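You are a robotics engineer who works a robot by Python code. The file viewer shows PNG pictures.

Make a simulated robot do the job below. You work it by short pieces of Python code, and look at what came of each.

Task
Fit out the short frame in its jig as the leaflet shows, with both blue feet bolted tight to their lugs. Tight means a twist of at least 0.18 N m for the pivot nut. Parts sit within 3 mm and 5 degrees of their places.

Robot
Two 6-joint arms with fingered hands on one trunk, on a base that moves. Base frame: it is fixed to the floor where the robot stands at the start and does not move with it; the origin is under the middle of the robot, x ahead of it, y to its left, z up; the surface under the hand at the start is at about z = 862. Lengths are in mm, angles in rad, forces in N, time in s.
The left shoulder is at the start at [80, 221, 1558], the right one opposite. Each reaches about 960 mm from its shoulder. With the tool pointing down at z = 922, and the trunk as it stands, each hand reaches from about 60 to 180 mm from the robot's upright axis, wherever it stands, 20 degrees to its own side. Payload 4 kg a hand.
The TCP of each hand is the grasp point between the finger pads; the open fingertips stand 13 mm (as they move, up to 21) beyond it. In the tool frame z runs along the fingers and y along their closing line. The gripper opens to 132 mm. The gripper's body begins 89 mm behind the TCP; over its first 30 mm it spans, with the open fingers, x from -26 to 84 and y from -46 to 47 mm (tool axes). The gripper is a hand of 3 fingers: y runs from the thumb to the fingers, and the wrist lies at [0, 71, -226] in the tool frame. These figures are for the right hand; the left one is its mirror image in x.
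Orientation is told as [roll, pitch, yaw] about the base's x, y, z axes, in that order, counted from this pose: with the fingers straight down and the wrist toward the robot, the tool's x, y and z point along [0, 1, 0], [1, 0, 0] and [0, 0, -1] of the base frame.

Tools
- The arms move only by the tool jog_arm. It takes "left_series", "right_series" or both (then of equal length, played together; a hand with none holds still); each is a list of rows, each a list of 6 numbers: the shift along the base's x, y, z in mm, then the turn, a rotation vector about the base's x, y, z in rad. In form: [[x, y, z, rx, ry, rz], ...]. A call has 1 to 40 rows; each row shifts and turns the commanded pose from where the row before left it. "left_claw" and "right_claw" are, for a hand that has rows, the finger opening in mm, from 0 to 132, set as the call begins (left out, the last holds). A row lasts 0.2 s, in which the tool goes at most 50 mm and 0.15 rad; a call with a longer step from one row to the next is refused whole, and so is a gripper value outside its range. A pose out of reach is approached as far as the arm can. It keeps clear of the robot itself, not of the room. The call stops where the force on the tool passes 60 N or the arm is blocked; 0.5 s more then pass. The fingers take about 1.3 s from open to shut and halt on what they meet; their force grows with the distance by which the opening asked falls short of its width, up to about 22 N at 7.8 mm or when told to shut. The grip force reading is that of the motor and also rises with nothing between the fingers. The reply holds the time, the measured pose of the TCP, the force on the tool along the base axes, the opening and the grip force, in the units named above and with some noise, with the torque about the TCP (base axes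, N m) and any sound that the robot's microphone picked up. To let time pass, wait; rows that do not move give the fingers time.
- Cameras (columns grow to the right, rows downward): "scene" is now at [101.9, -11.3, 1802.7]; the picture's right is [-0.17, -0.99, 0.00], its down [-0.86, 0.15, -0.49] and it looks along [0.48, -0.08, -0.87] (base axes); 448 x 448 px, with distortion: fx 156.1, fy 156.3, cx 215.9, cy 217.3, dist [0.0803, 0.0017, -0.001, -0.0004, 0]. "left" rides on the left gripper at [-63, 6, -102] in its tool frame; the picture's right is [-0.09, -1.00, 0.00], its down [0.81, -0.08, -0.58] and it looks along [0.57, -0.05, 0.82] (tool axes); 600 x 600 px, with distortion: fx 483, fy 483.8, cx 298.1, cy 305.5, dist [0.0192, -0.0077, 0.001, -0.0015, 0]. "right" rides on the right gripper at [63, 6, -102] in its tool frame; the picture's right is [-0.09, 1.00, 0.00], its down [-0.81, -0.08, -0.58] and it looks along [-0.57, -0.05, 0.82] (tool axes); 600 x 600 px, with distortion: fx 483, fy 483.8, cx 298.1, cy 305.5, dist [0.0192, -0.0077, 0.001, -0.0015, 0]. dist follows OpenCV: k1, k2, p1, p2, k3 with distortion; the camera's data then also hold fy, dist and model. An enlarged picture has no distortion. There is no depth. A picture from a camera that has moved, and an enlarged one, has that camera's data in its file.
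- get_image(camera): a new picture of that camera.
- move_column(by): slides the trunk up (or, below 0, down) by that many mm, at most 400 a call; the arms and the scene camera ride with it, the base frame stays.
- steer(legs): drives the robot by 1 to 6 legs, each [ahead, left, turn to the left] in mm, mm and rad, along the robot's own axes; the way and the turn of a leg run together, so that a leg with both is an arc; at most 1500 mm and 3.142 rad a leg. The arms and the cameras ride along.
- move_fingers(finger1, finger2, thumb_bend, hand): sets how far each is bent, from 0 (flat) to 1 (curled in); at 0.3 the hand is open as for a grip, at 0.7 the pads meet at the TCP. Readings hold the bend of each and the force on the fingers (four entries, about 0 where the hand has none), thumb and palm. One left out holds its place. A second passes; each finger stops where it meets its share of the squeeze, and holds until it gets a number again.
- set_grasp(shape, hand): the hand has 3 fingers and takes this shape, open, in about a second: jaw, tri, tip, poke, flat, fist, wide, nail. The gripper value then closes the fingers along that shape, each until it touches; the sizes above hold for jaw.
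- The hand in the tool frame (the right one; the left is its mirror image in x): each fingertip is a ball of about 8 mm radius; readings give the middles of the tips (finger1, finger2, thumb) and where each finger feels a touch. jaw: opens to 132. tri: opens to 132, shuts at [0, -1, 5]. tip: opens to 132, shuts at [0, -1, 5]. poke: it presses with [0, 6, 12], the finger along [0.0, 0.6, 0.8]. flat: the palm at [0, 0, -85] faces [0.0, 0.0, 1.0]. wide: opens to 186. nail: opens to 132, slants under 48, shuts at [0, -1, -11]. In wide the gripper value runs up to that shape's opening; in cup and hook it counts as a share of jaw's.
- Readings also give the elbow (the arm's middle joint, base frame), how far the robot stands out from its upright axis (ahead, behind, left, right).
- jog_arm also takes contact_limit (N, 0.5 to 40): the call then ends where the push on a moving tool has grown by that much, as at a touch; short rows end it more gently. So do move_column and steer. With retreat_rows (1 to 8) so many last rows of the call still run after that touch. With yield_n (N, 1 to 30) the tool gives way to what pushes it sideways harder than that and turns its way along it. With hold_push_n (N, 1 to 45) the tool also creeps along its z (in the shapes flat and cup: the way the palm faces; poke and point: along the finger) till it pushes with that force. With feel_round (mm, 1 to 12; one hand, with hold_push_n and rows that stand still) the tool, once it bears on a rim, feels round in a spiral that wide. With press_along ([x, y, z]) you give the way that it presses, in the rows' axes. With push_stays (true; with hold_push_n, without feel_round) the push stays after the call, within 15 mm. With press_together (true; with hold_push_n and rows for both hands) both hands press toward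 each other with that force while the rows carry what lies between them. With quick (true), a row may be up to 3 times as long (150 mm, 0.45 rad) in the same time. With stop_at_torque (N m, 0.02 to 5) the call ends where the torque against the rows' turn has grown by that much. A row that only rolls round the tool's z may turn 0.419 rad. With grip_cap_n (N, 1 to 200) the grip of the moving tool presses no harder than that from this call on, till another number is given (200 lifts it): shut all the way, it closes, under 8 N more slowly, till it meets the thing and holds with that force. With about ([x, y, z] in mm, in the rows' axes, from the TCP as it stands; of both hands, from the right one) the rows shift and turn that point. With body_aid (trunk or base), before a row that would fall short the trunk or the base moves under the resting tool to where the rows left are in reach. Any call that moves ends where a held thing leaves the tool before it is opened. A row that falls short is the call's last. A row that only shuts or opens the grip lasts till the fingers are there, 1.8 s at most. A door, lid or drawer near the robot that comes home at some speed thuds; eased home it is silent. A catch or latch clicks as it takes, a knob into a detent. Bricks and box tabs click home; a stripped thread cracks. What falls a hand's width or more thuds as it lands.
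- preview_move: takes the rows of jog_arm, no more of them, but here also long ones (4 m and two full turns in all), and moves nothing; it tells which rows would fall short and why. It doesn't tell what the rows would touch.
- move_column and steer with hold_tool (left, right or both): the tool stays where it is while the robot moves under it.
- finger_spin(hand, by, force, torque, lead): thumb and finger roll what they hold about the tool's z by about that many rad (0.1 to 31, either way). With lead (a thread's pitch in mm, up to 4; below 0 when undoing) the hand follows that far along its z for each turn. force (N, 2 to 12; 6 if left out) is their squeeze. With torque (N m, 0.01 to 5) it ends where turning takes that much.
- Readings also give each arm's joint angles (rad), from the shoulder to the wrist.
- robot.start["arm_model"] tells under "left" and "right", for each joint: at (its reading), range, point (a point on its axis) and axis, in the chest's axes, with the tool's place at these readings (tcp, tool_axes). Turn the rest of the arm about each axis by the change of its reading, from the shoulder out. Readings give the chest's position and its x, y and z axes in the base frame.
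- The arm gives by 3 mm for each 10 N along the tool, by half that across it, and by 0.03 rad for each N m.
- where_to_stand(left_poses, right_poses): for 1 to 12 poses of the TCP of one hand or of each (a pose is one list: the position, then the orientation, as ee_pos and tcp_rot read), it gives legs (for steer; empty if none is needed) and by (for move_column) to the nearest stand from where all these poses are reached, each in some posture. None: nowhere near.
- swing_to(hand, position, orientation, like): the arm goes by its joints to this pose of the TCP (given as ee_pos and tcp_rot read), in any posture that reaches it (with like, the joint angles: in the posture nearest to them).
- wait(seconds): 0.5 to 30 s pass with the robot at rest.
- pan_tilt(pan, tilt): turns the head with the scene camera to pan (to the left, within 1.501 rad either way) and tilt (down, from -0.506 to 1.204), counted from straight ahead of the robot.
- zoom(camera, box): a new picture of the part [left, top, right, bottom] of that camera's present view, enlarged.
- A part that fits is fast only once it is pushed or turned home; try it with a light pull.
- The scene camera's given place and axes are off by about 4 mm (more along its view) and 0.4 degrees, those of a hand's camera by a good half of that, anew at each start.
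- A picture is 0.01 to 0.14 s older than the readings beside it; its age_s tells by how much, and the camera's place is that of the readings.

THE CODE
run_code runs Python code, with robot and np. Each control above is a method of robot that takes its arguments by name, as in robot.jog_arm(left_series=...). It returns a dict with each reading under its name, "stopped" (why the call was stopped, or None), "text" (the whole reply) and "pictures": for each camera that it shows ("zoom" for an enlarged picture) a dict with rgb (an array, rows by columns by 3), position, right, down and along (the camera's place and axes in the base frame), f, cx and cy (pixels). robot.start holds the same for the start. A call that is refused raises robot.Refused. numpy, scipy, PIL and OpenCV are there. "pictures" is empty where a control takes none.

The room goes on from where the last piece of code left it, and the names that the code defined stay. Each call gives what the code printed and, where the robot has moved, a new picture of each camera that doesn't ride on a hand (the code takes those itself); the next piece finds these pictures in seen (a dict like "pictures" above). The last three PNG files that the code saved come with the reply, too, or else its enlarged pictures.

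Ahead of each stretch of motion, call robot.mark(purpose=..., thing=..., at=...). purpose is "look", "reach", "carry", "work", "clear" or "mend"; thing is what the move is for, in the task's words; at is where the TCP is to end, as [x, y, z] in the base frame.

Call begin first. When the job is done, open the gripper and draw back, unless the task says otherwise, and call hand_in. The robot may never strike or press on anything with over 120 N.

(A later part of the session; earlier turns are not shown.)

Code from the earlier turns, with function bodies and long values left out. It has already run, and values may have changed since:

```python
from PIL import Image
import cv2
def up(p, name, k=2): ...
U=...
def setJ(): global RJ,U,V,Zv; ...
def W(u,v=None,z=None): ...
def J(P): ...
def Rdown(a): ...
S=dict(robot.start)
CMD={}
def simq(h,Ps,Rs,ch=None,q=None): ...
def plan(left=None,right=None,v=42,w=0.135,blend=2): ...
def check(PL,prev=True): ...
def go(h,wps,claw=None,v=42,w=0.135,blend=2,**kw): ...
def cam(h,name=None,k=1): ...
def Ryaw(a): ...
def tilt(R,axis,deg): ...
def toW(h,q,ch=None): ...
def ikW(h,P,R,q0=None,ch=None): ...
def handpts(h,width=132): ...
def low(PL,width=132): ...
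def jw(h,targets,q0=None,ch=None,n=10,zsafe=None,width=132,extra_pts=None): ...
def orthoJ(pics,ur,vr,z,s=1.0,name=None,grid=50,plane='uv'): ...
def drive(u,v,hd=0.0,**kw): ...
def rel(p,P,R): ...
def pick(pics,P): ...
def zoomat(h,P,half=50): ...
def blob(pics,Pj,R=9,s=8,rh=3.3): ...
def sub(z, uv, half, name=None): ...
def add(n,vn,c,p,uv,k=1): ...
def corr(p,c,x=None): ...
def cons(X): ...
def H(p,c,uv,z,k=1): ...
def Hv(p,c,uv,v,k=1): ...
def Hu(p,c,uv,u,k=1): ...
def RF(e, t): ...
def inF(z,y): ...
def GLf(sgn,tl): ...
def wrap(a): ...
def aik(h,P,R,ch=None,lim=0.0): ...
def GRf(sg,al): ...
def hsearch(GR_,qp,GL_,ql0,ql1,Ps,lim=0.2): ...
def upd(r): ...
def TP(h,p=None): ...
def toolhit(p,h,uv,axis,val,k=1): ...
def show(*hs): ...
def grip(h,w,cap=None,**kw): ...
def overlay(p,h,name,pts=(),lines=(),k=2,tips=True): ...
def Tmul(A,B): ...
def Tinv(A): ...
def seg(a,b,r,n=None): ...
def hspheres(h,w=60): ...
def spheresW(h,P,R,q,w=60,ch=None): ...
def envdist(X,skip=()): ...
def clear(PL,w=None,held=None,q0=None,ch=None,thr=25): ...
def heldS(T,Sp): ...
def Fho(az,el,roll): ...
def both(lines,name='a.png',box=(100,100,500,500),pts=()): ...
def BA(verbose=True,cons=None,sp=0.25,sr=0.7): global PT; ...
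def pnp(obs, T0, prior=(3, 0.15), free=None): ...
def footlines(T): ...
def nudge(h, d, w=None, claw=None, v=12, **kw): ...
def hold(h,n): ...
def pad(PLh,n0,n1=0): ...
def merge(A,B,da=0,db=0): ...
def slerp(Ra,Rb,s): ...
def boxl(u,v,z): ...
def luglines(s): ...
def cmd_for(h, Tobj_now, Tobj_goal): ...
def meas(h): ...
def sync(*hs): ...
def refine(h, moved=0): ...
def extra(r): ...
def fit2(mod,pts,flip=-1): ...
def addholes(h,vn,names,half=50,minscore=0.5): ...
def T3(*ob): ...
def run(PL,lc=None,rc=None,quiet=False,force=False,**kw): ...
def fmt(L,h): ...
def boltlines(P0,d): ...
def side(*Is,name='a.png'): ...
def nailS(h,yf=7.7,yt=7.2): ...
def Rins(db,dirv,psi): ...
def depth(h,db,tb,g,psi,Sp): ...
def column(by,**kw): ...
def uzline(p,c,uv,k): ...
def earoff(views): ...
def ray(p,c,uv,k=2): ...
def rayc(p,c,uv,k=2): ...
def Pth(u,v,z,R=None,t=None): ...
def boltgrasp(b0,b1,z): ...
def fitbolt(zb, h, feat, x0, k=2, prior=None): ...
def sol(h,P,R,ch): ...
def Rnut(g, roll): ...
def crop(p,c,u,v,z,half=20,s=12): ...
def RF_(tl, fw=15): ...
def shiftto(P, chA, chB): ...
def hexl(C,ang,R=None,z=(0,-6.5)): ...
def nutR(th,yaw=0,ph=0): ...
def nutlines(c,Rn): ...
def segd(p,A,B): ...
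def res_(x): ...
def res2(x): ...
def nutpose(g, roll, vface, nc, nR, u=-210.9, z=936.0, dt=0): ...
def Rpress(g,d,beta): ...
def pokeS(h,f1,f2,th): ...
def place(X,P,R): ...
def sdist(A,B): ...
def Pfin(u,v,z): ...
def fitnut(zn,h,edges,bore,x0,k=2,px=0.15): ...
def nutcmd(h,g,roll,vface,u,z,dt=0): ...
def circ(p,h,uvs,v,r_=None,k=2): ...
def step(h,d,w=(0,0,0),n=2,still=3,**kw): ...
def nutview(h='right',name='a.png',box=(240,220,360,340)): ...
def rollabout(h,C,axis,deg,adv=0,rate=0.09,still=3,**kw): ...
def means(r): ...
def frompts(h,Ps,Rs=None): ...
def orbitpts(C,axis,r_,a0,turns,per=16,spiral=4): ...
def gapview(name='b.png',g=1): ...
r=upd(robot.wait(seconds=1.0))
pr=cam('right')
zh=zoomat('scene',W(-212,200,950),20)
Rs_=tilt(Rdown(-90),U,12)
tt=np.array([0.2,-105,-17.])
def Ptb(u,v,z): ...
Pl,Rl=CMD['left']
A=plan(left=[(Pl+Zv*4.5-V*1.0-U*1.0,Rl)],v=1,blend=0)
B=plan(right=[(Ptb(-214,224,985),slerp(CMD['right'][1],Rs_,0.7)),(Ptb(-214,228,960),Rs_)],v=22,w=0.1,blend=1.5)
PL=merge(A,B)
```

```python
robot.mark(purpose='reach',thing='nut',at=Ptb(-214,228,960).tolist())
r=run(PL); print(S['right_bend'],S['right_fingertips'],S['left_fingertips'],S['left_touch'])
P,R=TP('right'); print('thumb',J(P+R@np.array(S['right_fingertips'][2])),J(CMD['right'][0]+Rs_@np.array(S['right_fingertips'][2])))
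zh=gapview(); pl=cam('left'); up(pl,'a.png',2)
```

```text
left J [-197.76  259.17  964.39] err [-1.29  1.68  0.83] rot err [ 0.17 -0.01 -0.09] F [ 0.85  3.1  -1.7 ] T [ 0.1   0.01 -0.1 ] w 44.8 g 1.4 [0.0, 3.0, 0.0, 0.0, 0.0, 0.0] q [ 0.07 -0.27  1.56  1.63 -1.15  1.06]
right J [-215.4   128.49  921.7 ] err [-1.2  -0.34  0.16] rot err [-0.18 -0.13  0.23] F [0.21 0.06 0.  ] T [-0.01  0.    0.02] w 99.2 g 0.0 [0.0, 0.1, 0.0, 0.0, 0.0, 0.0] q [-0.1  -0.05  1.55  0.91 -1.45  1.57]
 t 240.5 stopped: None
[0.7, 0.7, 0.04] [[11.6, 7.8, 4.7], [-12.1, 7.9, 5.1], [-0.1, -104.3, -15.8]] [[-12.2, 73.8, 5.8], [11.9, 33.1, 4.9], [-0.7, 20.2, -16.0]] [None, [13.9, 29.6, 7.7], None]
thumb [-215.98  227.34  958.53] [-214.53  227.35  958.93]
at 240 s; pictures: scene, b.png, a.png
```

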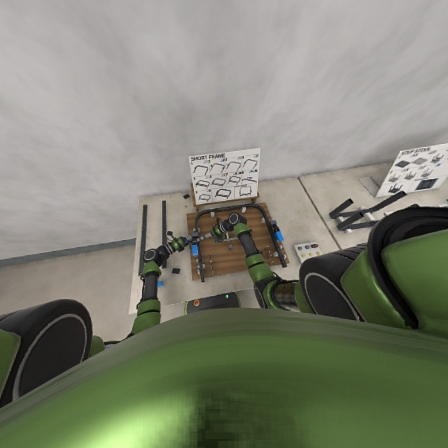

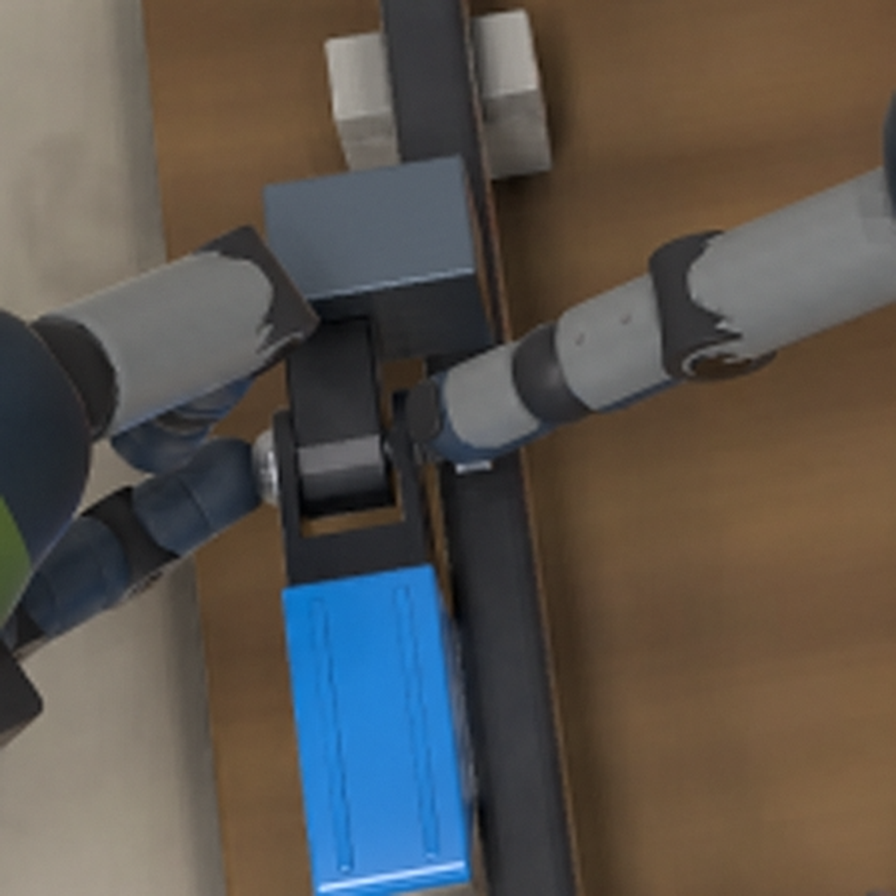

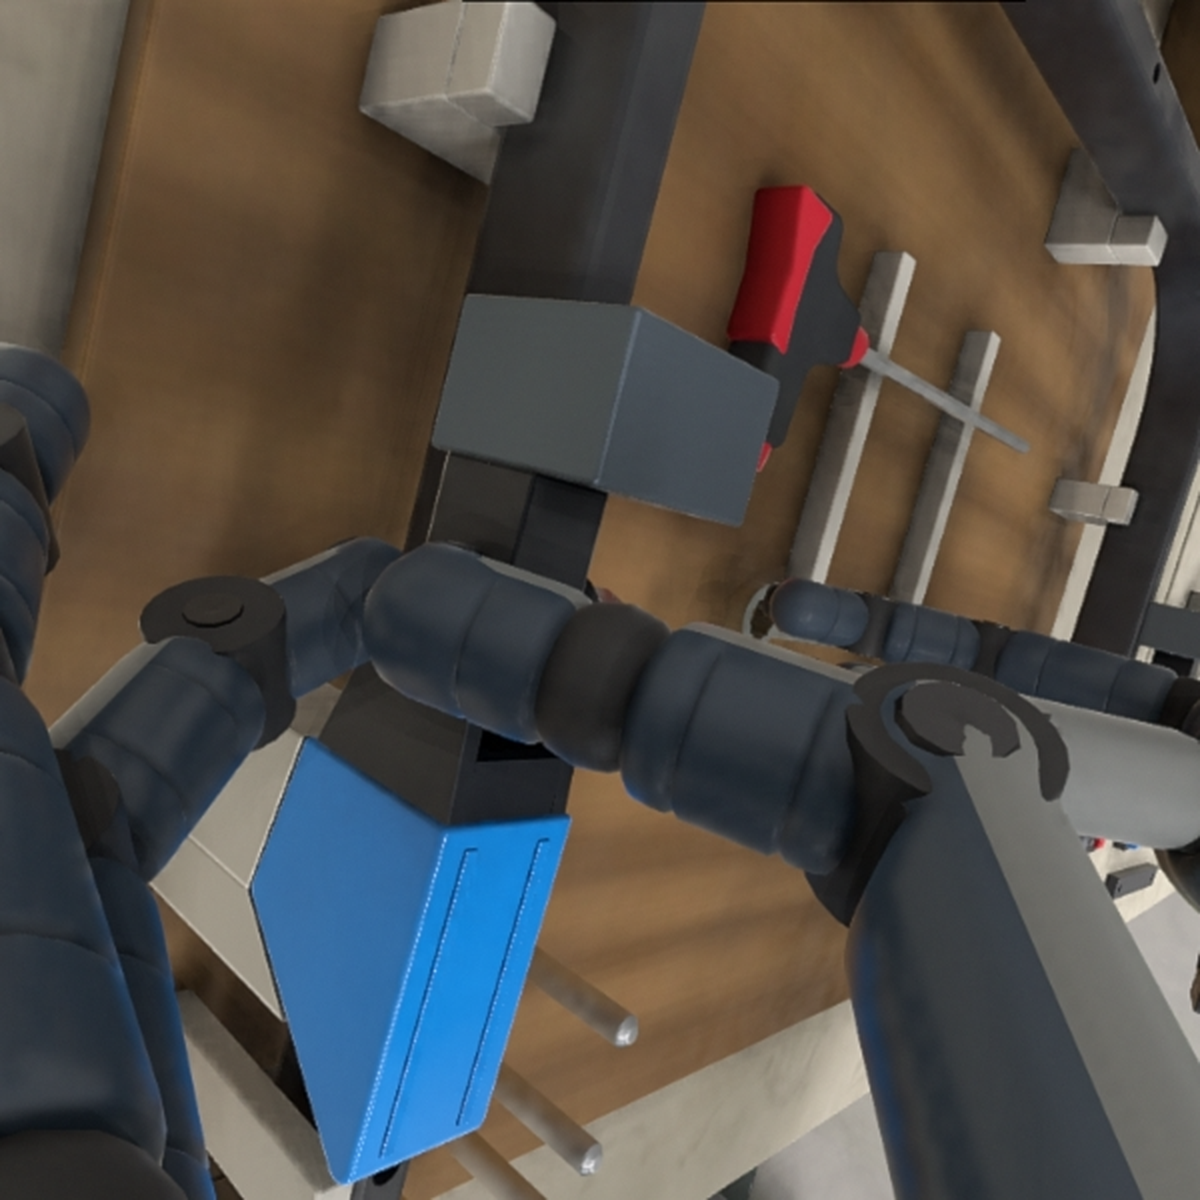

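```python
def Parc(a,r_,v,g=1,uc=-211.0,zc=936.4): return Ptb(uc+g*r_*np.sin(np.radians(a)),g*v,zc+r_*np.cos(np.radians(a)))
robot.mark(purpose='work',thing='nut',at=Parc(0,11,229.7).tolist())
r=go('right',[(Parc(-28,18,229.7),Rs_),(Parc(-28,9,229.7),Rs_)],v=2,blend=0,contact_limit=3)
print(S['right_fingertips'],S['right_touch']); P,R=TP('right'); c=J(P+R@np.array(S['right_fingertips'][2])); print(c,np.hypot(c[0]+211,c[2]-936),J(CMD['right'][0]+Rs_@tt))
zh=gapview(); zn=robot.zoom(camera='right',box=[0,150,300,450])['pictures']['zoom']; up(zn,'a.png',1)
```

```text
right J [-217.96  133.08  912.41] err [-0.43  0.58 -0.35] rot err [0.04 0.   0.02] F [-1.95  1.05  4.8 ] T [ 0.41 -0.08  0.21] w 94.1 g 2.3 [0.1, 0.0, 0.0, 0.0, 4.9, 0.1] q [-0.09 -0.05  1.51  0.93 -1.43  1.53]
 t 242.9 stopped: stopped in row 10 (right hand): the force on the tool changed by as much as was asked; the commanded pose now lies on the row's line, as far along as the tool got
   > stopped in row 10 (right hand): the force on the tool changed by as much as was asked; the commanded pose now lies on the row's line, as far along as the tool got
[[11.6, 7.8, 4.7], [-12.1, 7.9, 5.1], [0.0, -99.3, -10.9]] [None, None, [4.9, -97.7, -6.1]]
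[-218.68  227.39  945.33] 12.081140836928018 [-217.34  231.67  951.21]
at 243 s; pictures: scene, b.png, a.png
```

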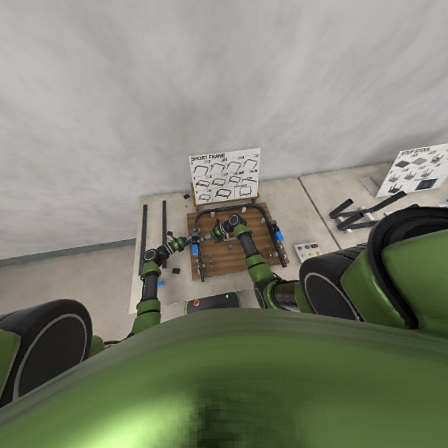

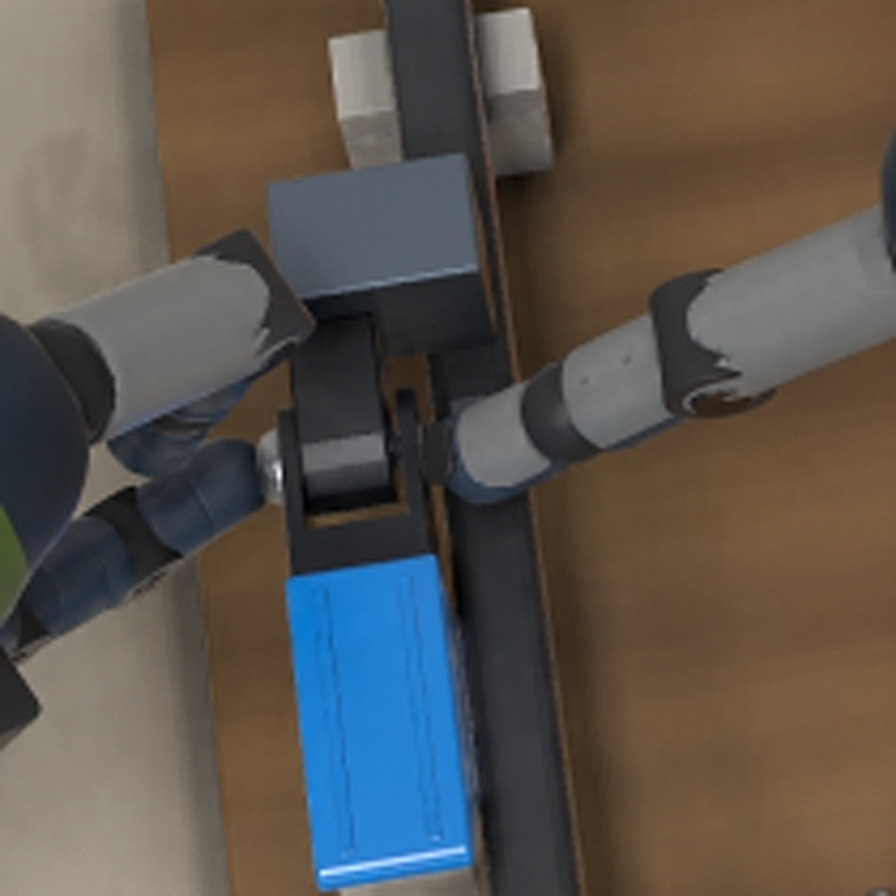

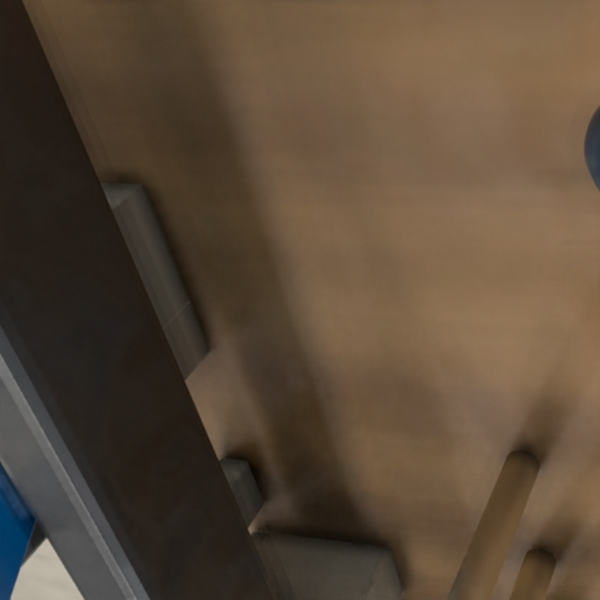

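```python
print(S['right_bend'],S['left_finger forces'],S['left_touch'])
Pc,Rc=CMD['right']; c0=J(Pc+Rs_@tt)
r0=np.hypot(c0[0]+211,c0[2]-936.4); print(r0)
pts=[Parc(a,15.5,231.7+0*a) for a in(-15,0,15,30,42)]
# keep the present press: follow the arc with the offset that the touch gave
off=Pc-Parc(-34,12.1,231.7); print(off@RJ)
pts=[Parc(a,12.1,231.7)+off for a in(-22,-10,2,14,26,38)]
PL=frompts('right',pts+[pts[-1]]*3); r=run(PL); means(r); print(S['right_fingertips'],S['right_touch'],S['right_bend'])
zh=gapview()
```

```text
[0.7, 0.7, 0.05] [0.0, 2.3, 0.0, 0.1, 0.1, 0.0] [None, [13.8, 29.6, 10.5], None]
16.1108161852808
[ 0.43 -0.03  4.78]
right J [-201.13  131.48  912.48] err [ 2.19 -1.02  0.23] rot err [-0.03  0.19 -0.5 ] F [ 1.18 -0.21  3.4 ] T [ 0.38  0.02 -0.15] w 92.8 g 2.4 [0.0, 0.0, 0.0, 0.0, 4.2, 0.0] q [-0.09 -0.01  1.47  0.93 -1.42  1.53]
 t 245.3 stopped: None
   > left_mean force: [-1.29, 3.65, 0.81]
   > right_mean force: [1.79, 0.76, 5.13]
left meanF [-0.64  3.82  0.81] fingers [0.1, 5.8, 0.0, 0.0, 0.1, 0.1]
right meanF [1.89 0.44 5.13] fingers [0.0, 0.0, 0.0, 0.0, 4.2, 0.0]
[[11.6, 7.8, 4.7], [-12.1, 7.9, 5.1], [-0.2, -98.5, -9.5]] [None, None, [-4.7, -97.8, -4.7]] [0.7, 0.7, 0.14]
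at 245 s; pictures: scene, b.png
```

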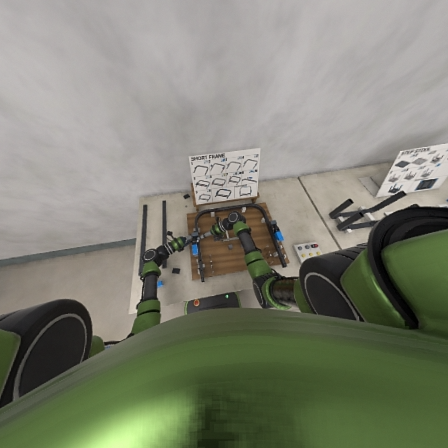

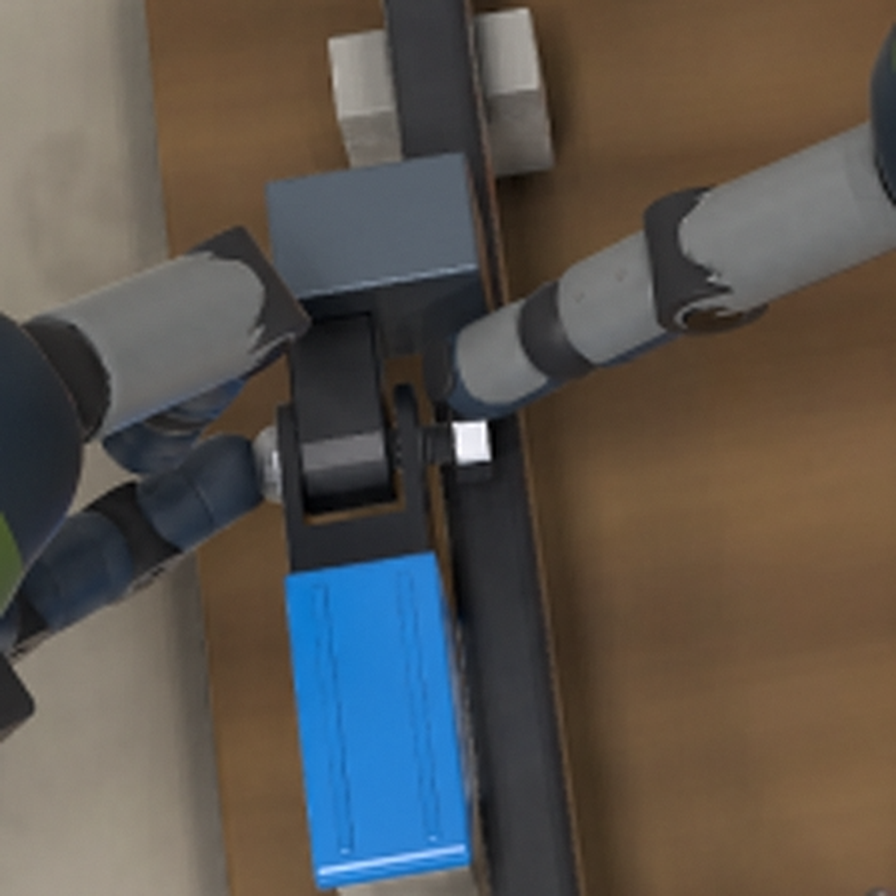

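```python
def Pa(a,r_): return Parc(a,r_,231.7)+off
pts=[Pa(36,17),Pa(20,22),Pa(-10,23),Pa(-30,22)]
PL=frompts('right',pts+[pts[-1]]*3); r=run(PL); means(r); print(S['right_fingertips'],S['right_bend'])
zh=gapview('a.png'); zq=robot.zoom(camera='left',box=[280,260,380,360])['pictures']['zoom']; up(zq,'b.png',1)
```

```text
right J [-222.82  129.8   919.69] err [-1.05 -2.7  -2.08] rot err [-0.88  0.21 -0.19] F [0.03 0.2  0.2 ] T [ 0.    0.02 -0.04] w 99.0 g 0.1 [0.1, 0.0, 0.1, 0.0, 0.0, 0.0] q [-0.1  -0.07  1.56  0.91 -1.44  1.56]
 t 247.3 stopped: None
   > left_mean force: [-0.47, 2.56, -0.32]
   > right_mean force: [0.24, 0.54, -0.13]
left meanF [-0.02  2.6  -0.32] fingers [0.1, 2.7, 0.0, 0.0, 0.1, 0.1]
right meanF [ 0.33  0.49 -0.13] fingers [0.1, 0.0, 0.1, 0.0, 0.0, 0.0]
[[11.6, 7.8, 4.7], [-12.1, 7.9, 5.1], [-0.6, -104.5, -15.3]] [0.7, 0.7, 0.14]
at 247 s; pictures: scene, a.png, b.png
```

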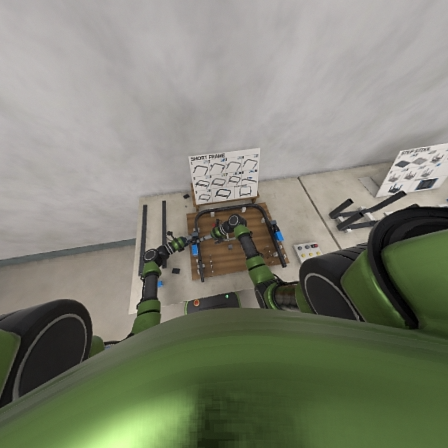

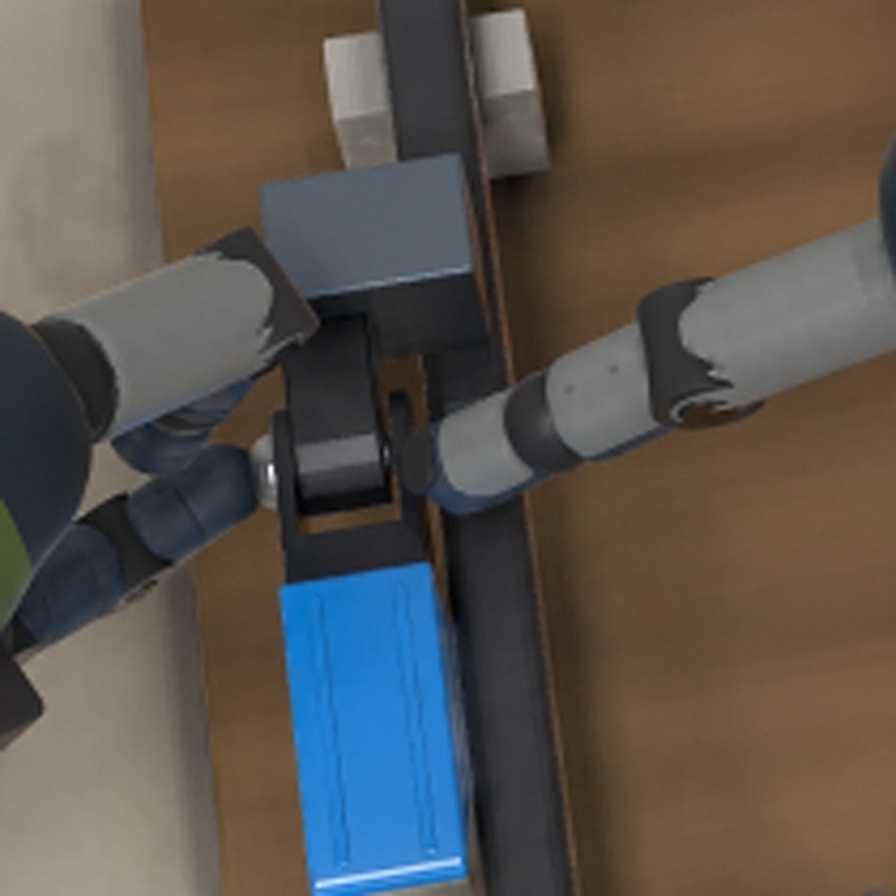

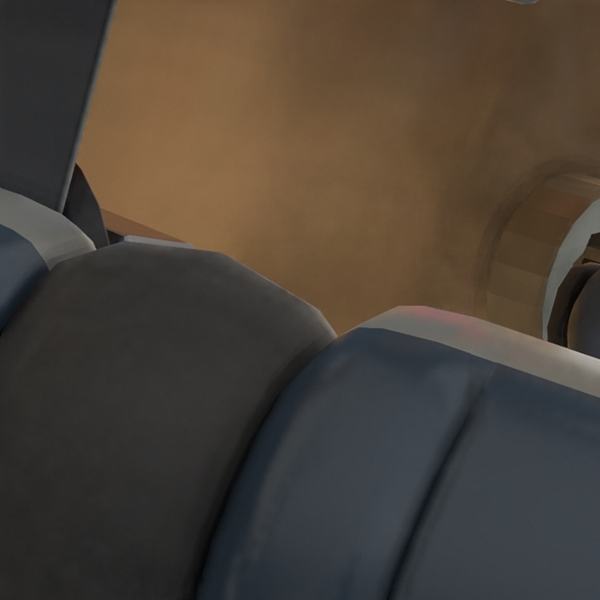

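```python
def strokes(n,v0,g=1,dv=0.4,a0=-40,a1=40,first=True,last=False,rr=11.5):
    pts=[]
    for k in range(n):
        v=v0+dv*k
        if k or not first: pts+=[Parc(a1-2,19,v,g),Parc(18,25,v,g),Parc(-12,25.5,v,g)]
        pts+=[Parc(a0+8,21,v,g),Parc(a0,14.5,v,g),Parc(a0+2,rr,v,g)]+[Parc(a,rr,v,g) for a in np.linspace(a0+2,a1,7)[1:]]
    return pts
pts=strokes(3,230.2); print(len(pts))
r=run(frompts('right',pts+[pts[-1]]*3)); means(r); print(S['right_fingertips'],S['right_touch'])
zh=gapview('a.png'); zq=robot.zoom(camera='left',box=[280,260,380,360])['pictures']['zoom']; up(zq,'b.png',1)
```

```text
33
right J [-202.09  132.34  908.76] err [1.72 0.51 2.01] rot err [ 0.7   0.05 -0.46] F [2.02 1.07 6.3 ] T [ 0.62  0.07 -0.18] w 96.5 g 3.7 [0.1, 0.1, 0.0, 0.1, 6.6, 0.1] q [-0.09 -0.01  1.46  0.94 -1.42  1.53]
 t 255.1 stopped: None
   > left_mean force: [-0.92, 2.72, 0.88]
   > right_mean force: [0.54, 0.53, 5.5]
left meanF [-0.43  2.84  0.88] fingers [0.0, 4.1, 0.0, 0.1, 0.0, 0.1]
right meanF [0.62 0.43 5.5 ] fingers [0.1, 0.1, 0.0, 0.1, 6.6, 0.1]
[[11.6, 7.8, 4.7], [-12.1, 7.9, 5.1], [-0.2, -101.8, -12.9]] [None, None, [-4.0, -100.7, -7.0]]
at 256 s; pictures: scene, a.png, b.png
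```

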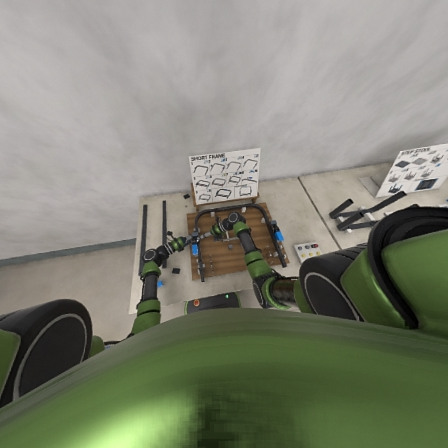

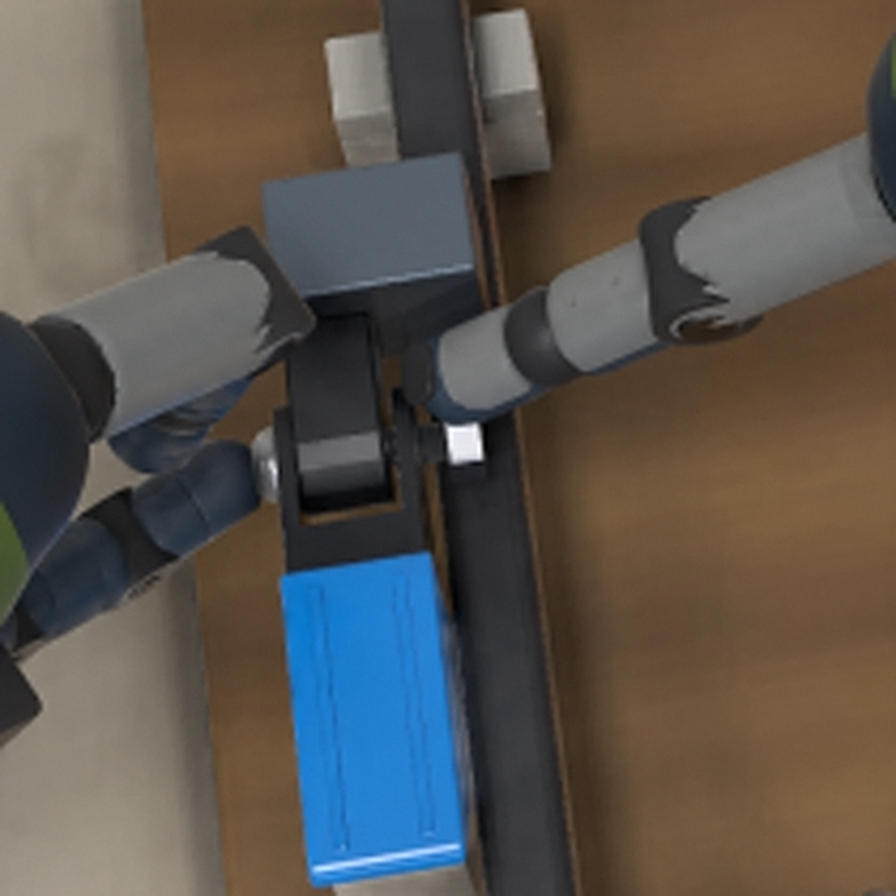

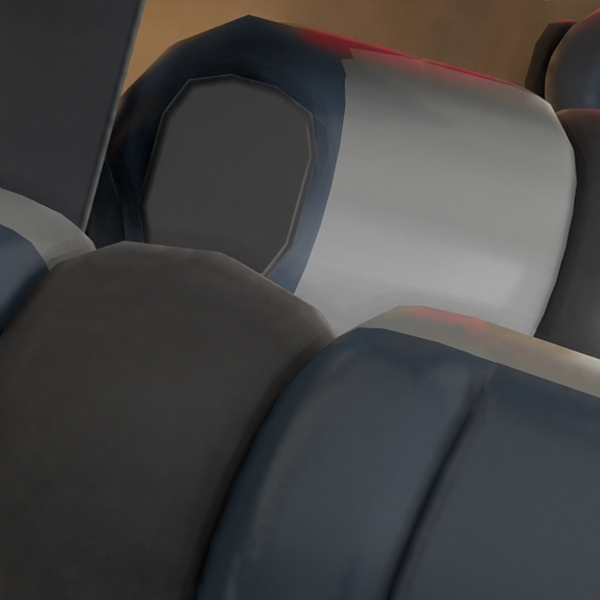

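```python
def gapm(zh,g=1):
    # nut's bright flat against the lug's end band, along the bolt axis
    q=corr(zh,'scene'); I=orthoJ([q],(-226,-196),(222,272) if g>0 else (-272,-222),941,s=16,grid=0); return I
Pl,Rl=CMD['left']
def cyc(v,a0,a1,rr=11.3,g=1,n=7,exit=True):
    p=[Parc(a0+10,21,v,g),Parc(a0,14.5,v,g),Parc(a0+2,rr,v,g)]+[Parc(a,rr,v,g) for a in np.linspace(a0+2,a1,n+1)[1:]]
    return p
def back(v,a1,g=1): return [Parc(a1-4,16.5,v-3,g),Parc(min(a1-25,25),24,v-3,g),Parc(-8,25.5,v-1,g)]
pts=back(230.5,40)+cyc(230.5,-42,75)+back(230.5,75)+cyc(230.7,-42,75)+back(230.7,75)+cyc(230.9,-42,75); print(len(pts))
B=frompts('right',pts); A=frompts('left',[Pl-V*min(2.5,i+1) for i in range(len(pts))])
r=run({**A,**B}); print(S['right_fingertips'],S['right_touch'],S['left_touch'])
zh0=zh; zh=gapview('a.png'); I=Image.new('RGB',(800,960)); I.paste(gapm(zh0),(0,0)); I.paste(gapm(zh),(0,480)); I.save('b.png')
```

```text
39
left J [-197.62  257.32  962.68] err [-1.15  2.32 -0.88] rot err [ 0.27  0.13 -0.2 ] F [-0.78  3.08  1.4 ] T [ 0.09  0.05 -0.01] w 44.8 g 1.6 [0.0, 3.4, 0.1, 0.0, 0.0, 0.1] q [ 0.06 -0.27  1.56  1.63 -1.14  1.07]
right J [-197.13  131.45  903.83] err [ 3.15 -0.28  2.96] rot err [ 0.77  0.16 -0.88] F [4.72 1.4  6.7 ] T [ 0.7   0.25 -0.61] w 96.8 g 4.8 [0.1, 0.0, 0.0, 0.1, 9.3, 0.0] q [-0.09  0.    1.43  0.94 -1.41  1.51]
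 t 263.9 stopped: None
[[11.6, 7.8, 4.7], [-12.1, 7.9, 5.1], [-0.2, -101.8, -12.9]] [None, None, [-5.6, -109.7, -11.0]] [None, [13.0, 31.6, 9.2], None]
at 264 s; pictures: scene, a.png, b.png
```

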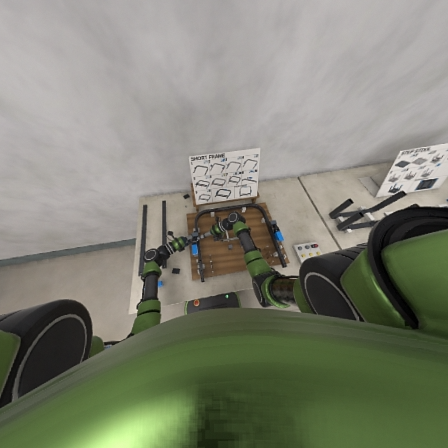

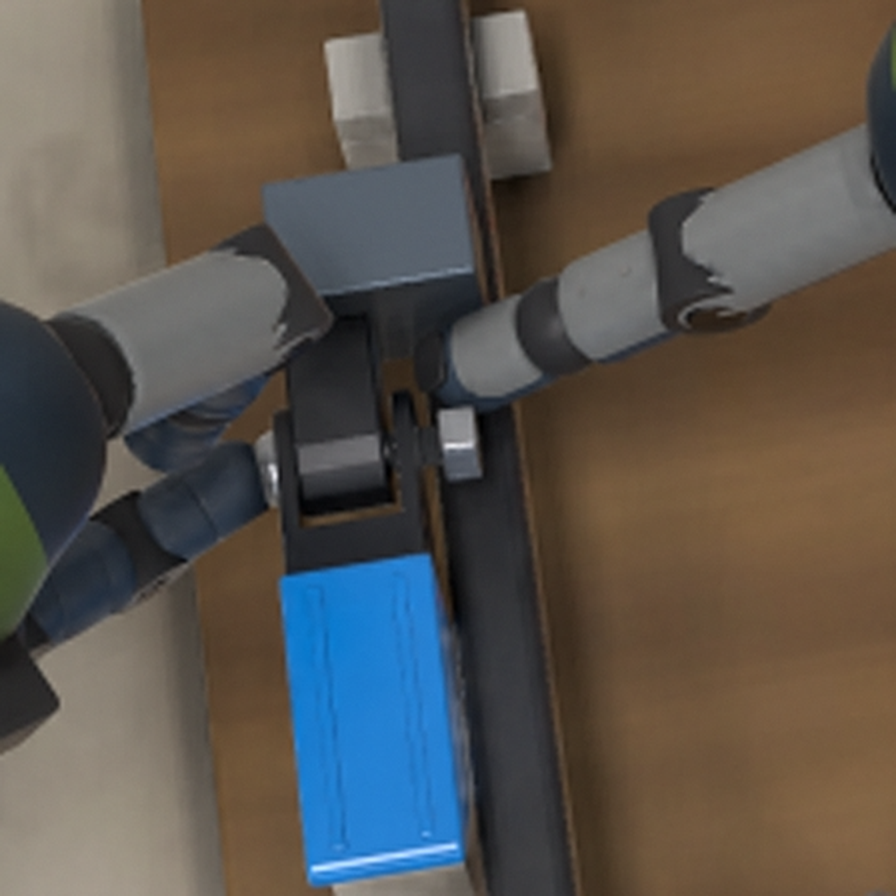

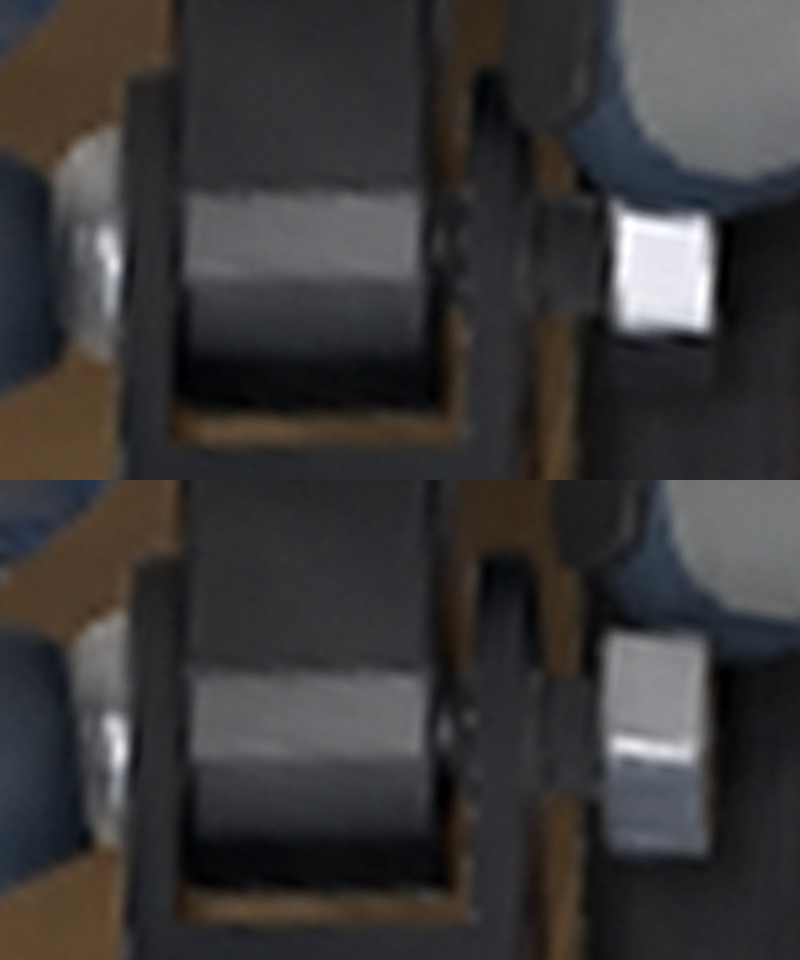

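```python
def gapnum(zh,g=1):
    a=np.asarray(gapm(zh,g)).astype(float).mean(2); 
    if g<0: a=a[:,::-1]
    lug=a[200:270].mean(0); d=np.diff(cv2.GaussianBlur(lug[None],(1,1),0)[0]); i0=380+np.argmin(d[380:470])
    nut=a[200:330].mean(0); d=np.diff(nut); i1=i0+85+np.argmax(d[i0+85:i0+215]); i2=i1+70+np.argmin(d[i1+70:min(i1+125,798)])
    return (i1-i0)/16,(i2-i0)/16
print(gapnum(zh0),gapnum(zh))
def cyc(v,a0,a1,rr=11.8,g=1,n=6):
    return [Parc(a0+12,21,v,g),Parc(a0,15,v,g)]+[Parc(a,rr,v,g) for a in np.linspace(a0+2,a1,n+1)]
pts=back(230.9,75)+cyc(231.2,-55,68)+back(231.2,68)+cyc(231.4,-55,68)+back(231.4,68)+cyc(231.6,-55,68); print(len(pts))
r=run(frompts('right',pts+[pts[-1]]*2)); print(S['right_fingertips'],S['right_touch'],S['left_touch']); means(r)
zh0=zh; zh=gapview('a.png'); I=Image.new('RGB',(800,960)); I.paste(gapm(zh0),(0,0)); I.paste(gapm(zh),(0,480)); I.save('b.png'); print(gapnum(zh))
```

```text
(np.float64(12.25), np.float64(18.125)) (np.float64(11.3125), np.float64(17.5625))
36
right J [-200.89  131.1   901.43] err [-0.63 -1.33 -0.93] rot err [-0.19  0.23 -0.5 ] F [ 1.7  -0.71 -0.4 ] T [-0.03  0.04 -0.09] w 91.5 g 1.0 [0.0, 0.0, 0.0, 0.0, 1.6, 0.1] q [-0.1   0.    1.43  0.93 -1.4   1.52]
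 t 275.1 stopped: None
   > left_mean force: [-1.26, 3.51, 0.3]
   > right_mean force: [1.74, 0.37, 4.21]
[[11.6, 7.8, 4.7], [-12.1, 7.9, 5.1], [0.5, -97.1, -8.5]] [None, None, [-7.6, -101.2, -11.3]] [None, [13.7, 31.8, 6.7], None]
left meanF [-0.63  3.68  0.3 ] fingers [0.0, 1.9, 0.1, 0.0, 0.1, 0.0]
right meanF [1.78 0.06 4.21] fingers [0.0, 0.0, 0.0, 0.0, 1.6, 0.1]
(np.float64(10.125), np.float64(16.0))
at 275 s; pictures: scene, a.png, b.png
```

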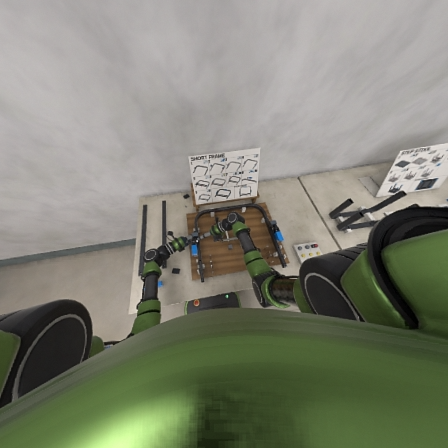

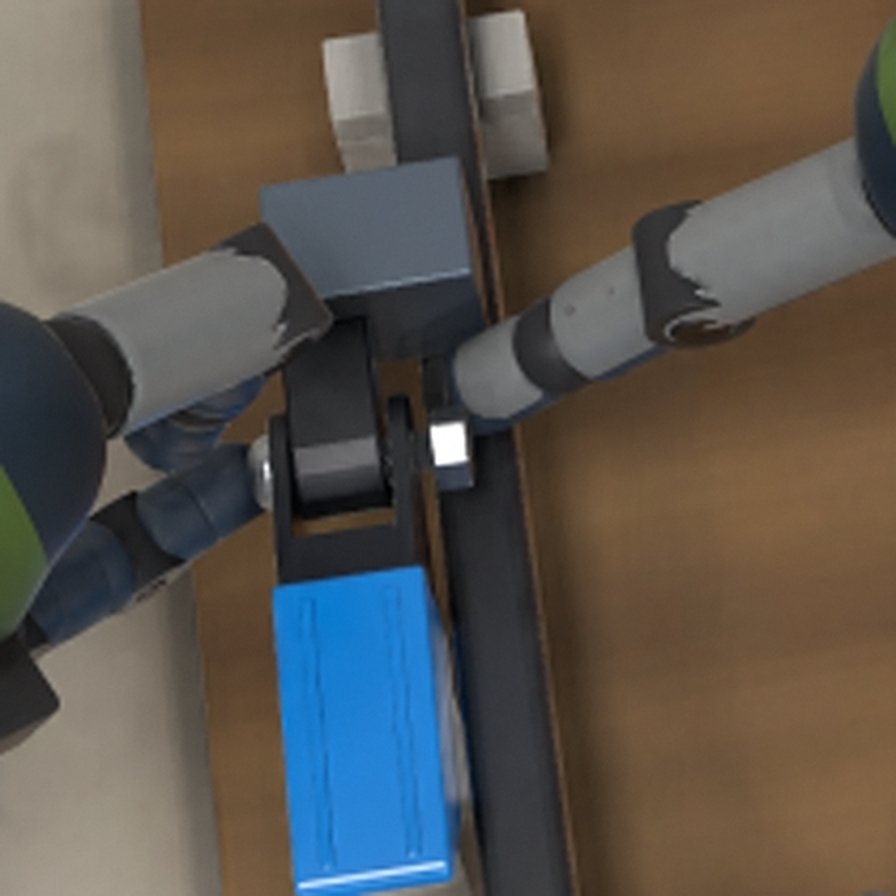

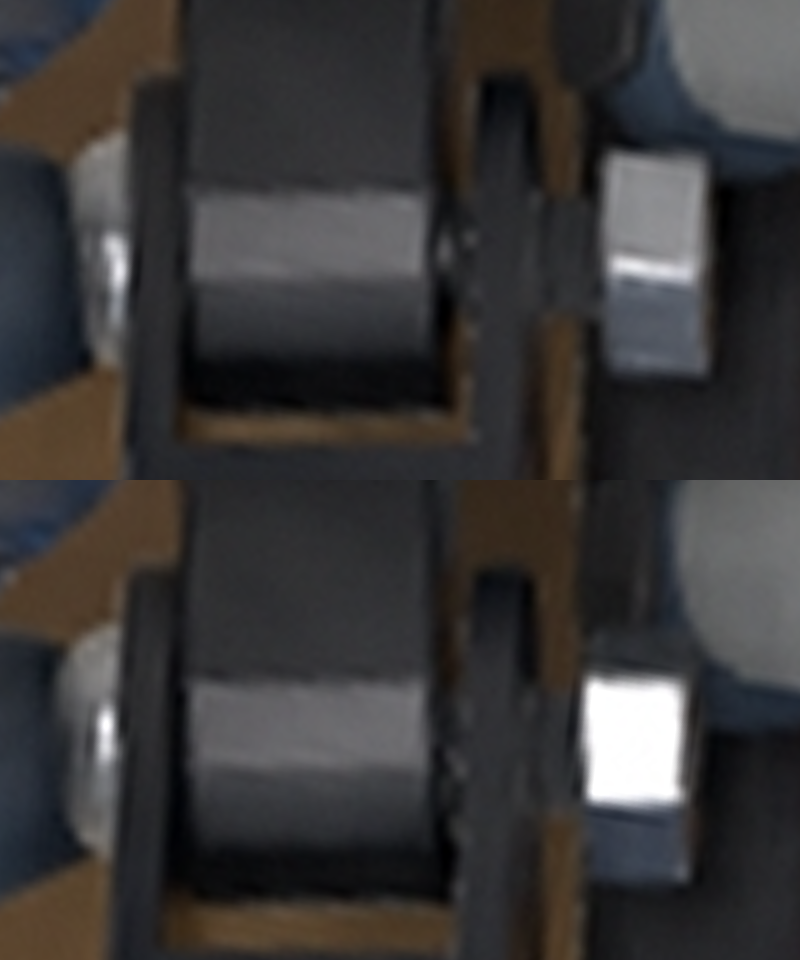

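```python
def cyc(v,a0,a1,rr=11.8,g=1,n=6,dv=2):
    return [Parc(a0+12,21,v,g),Parc(a0,15,v,g)]+[Parc(a,rr,v+dv*min(1,i/2),g) for i,a in enumerate(np.linspace(a0+2,a1,n+1))]
pts=back(231.6,68)+cyc(231.2,-52,66,dv=1.5)+back(232,66)+cyc(231.2,-52,66,dv=1.9)+back(232,66)+cyc(231.2,-52,66,dv=2.3); print(len(pts))
r=run(frompts('right',pts+[pts[-1]]*2)); print(S['right_fingertips'],S['right_touch'],S['left_touch']); means(r)
zh0=zh; zh=gapview('a.png'); I=Image.new('RGB',(800,960)); I.paste(gapm(zh0),(0,0)); I.paste(gapm(zh),(0,480)); I.save('b.png'); print(gapnum(zh))
```

```text
36
right J [-199.03  134.23  905.05] err [ 1.39 -0.1   2.31] rot err [ 0.68 -0.03 -0.49] F [ 3.   -3.17  3.7 ] T [ 0.5   0.09 -0.19] w 98.1 g 2.9 [0.0, 0.0, 0.1, 0.0, 6.7, 0.0] q [-0.1   0.    1.43  0.94 -1.4   1.52]
 t 284.5 stopped: None
   > left_mean force: [-1.08, 2.62, 1.85]
   > right_mean force: [2.41, -1.58, 5.08]
[[11.6, 7.8, 4.7], [-12.1, 7.9, 5.1], [-0.1, -103.0, -15.1]] [None, None, [-3.2, -107.9, -11.2]] [None, [13.8, 32.1, 9.9], None]
left meanF [-0.61  2.77  1.85] fingers [0.1, 7.5, 0.1, 0.1, 0.0, 0.0]
right meanF [ 2.1  -1.97  5.08] fingers [0.0, 0.0, 0.1, 0.0, 6.7, 0.0]
(np.float64(9.75), np.float64(16.125))
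at 285 s; pictures: scene, a.png, b.png
```

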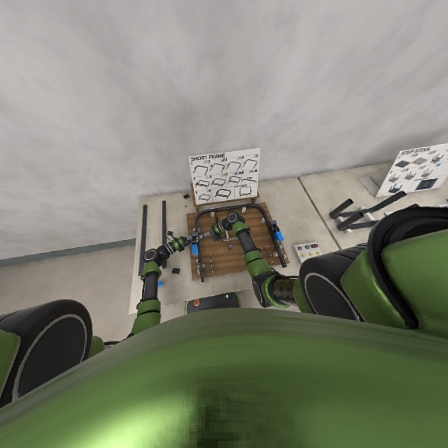

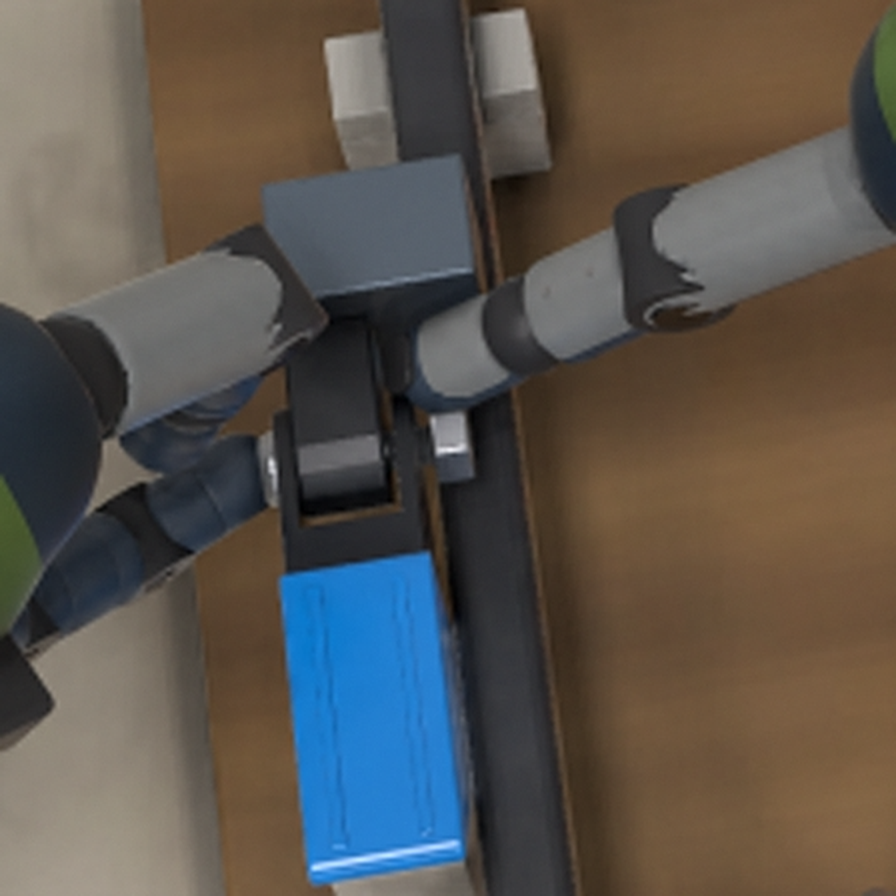

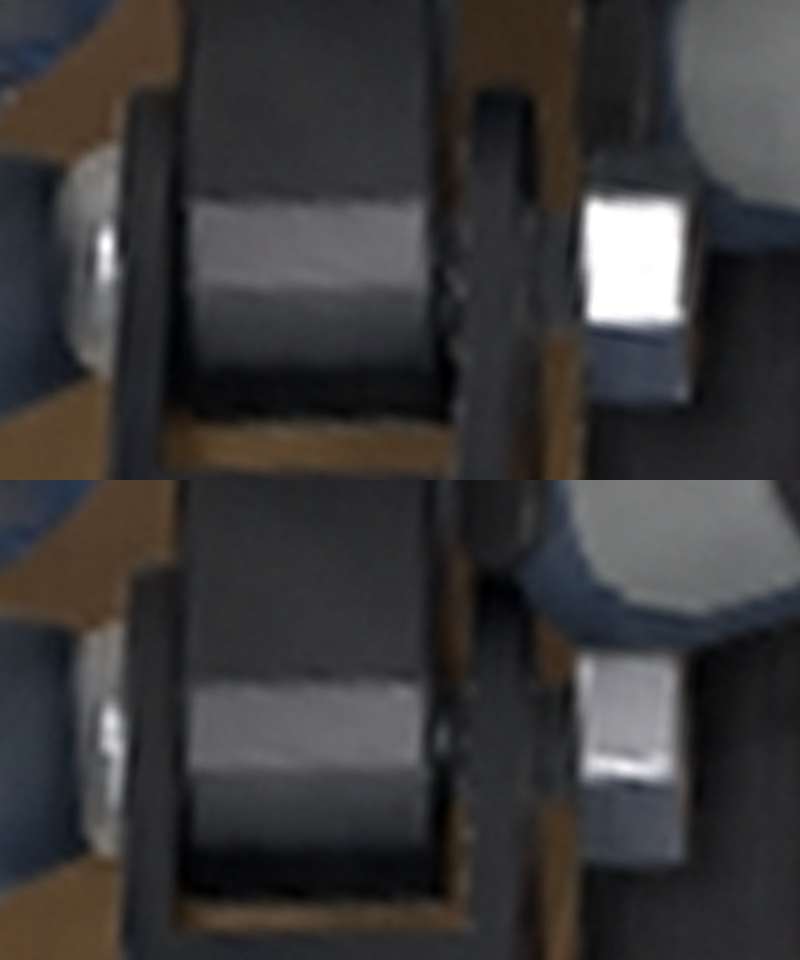

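```python
pts=back(232,66)
r=run(frompts('right',pts),quiet=True)
r=upd(robot.move_fingers(finger1=0.85,finger2=0.85,hand='right')); print(S['right_bend'],S['right_fingertips'])
pr=cam('right'); overlay(pr,'right','a.png',k=2)
for tl in(25,30,35):
    Rq_=tilt(Rdown(-90),U,tl); P=W(-211,232.5,943)-Rq_@tt; f=np.array(S['right_fingertips'][0])
    print(tl,J(P),'finger tip',J(P+Rq_@f),'dip~',J(P+Rq_@(f+[0,22,4])),sol('right',P,Rq_,None))
```

```text
[0.84, 0.84, 0.09] [[11.8, -13.9, -15.4], [-11.6, -14.1, -15.6], [0.2, -103.9, -14.2]]
25 [-211.2   144.52  883.22] finger tip [-199.4   150.61  903.05] dip~ [-199.4   132.36  890.13] [[-0.01, 0.02, 1.25, -1.99, 1.43, -1.84, 'm0.57'], [-0.01, 0.02, 1.25, 1.15, -1.43, 1.31, 'm0.57']]
30 [-211.2   150.07  875.78] finger tip [-199.4   154.41  896.06] dip~ [-199.4   137.35  881.6 ] [[0.02, 0.05, 1.14, -1.9, 1.46, -1.93, 'm0.55'], [0.02, 0.05, 1.14, 1.24, -1.46, 1.21, 'm0.55']]
35 [-211.2   156.24  868.85] finger tip [-199.4   158.79  889.44] dip~ [-199.4   143.07  873.54] [[0.04, 0.09, 1.02, -1.82, 1.48, -2.02, 'm0.52'], [0.04, 0.09, 1.02, 1.32, -1.48, 1.12, 'm0.52']]
at 287 s; pictures: scene, a.png
```

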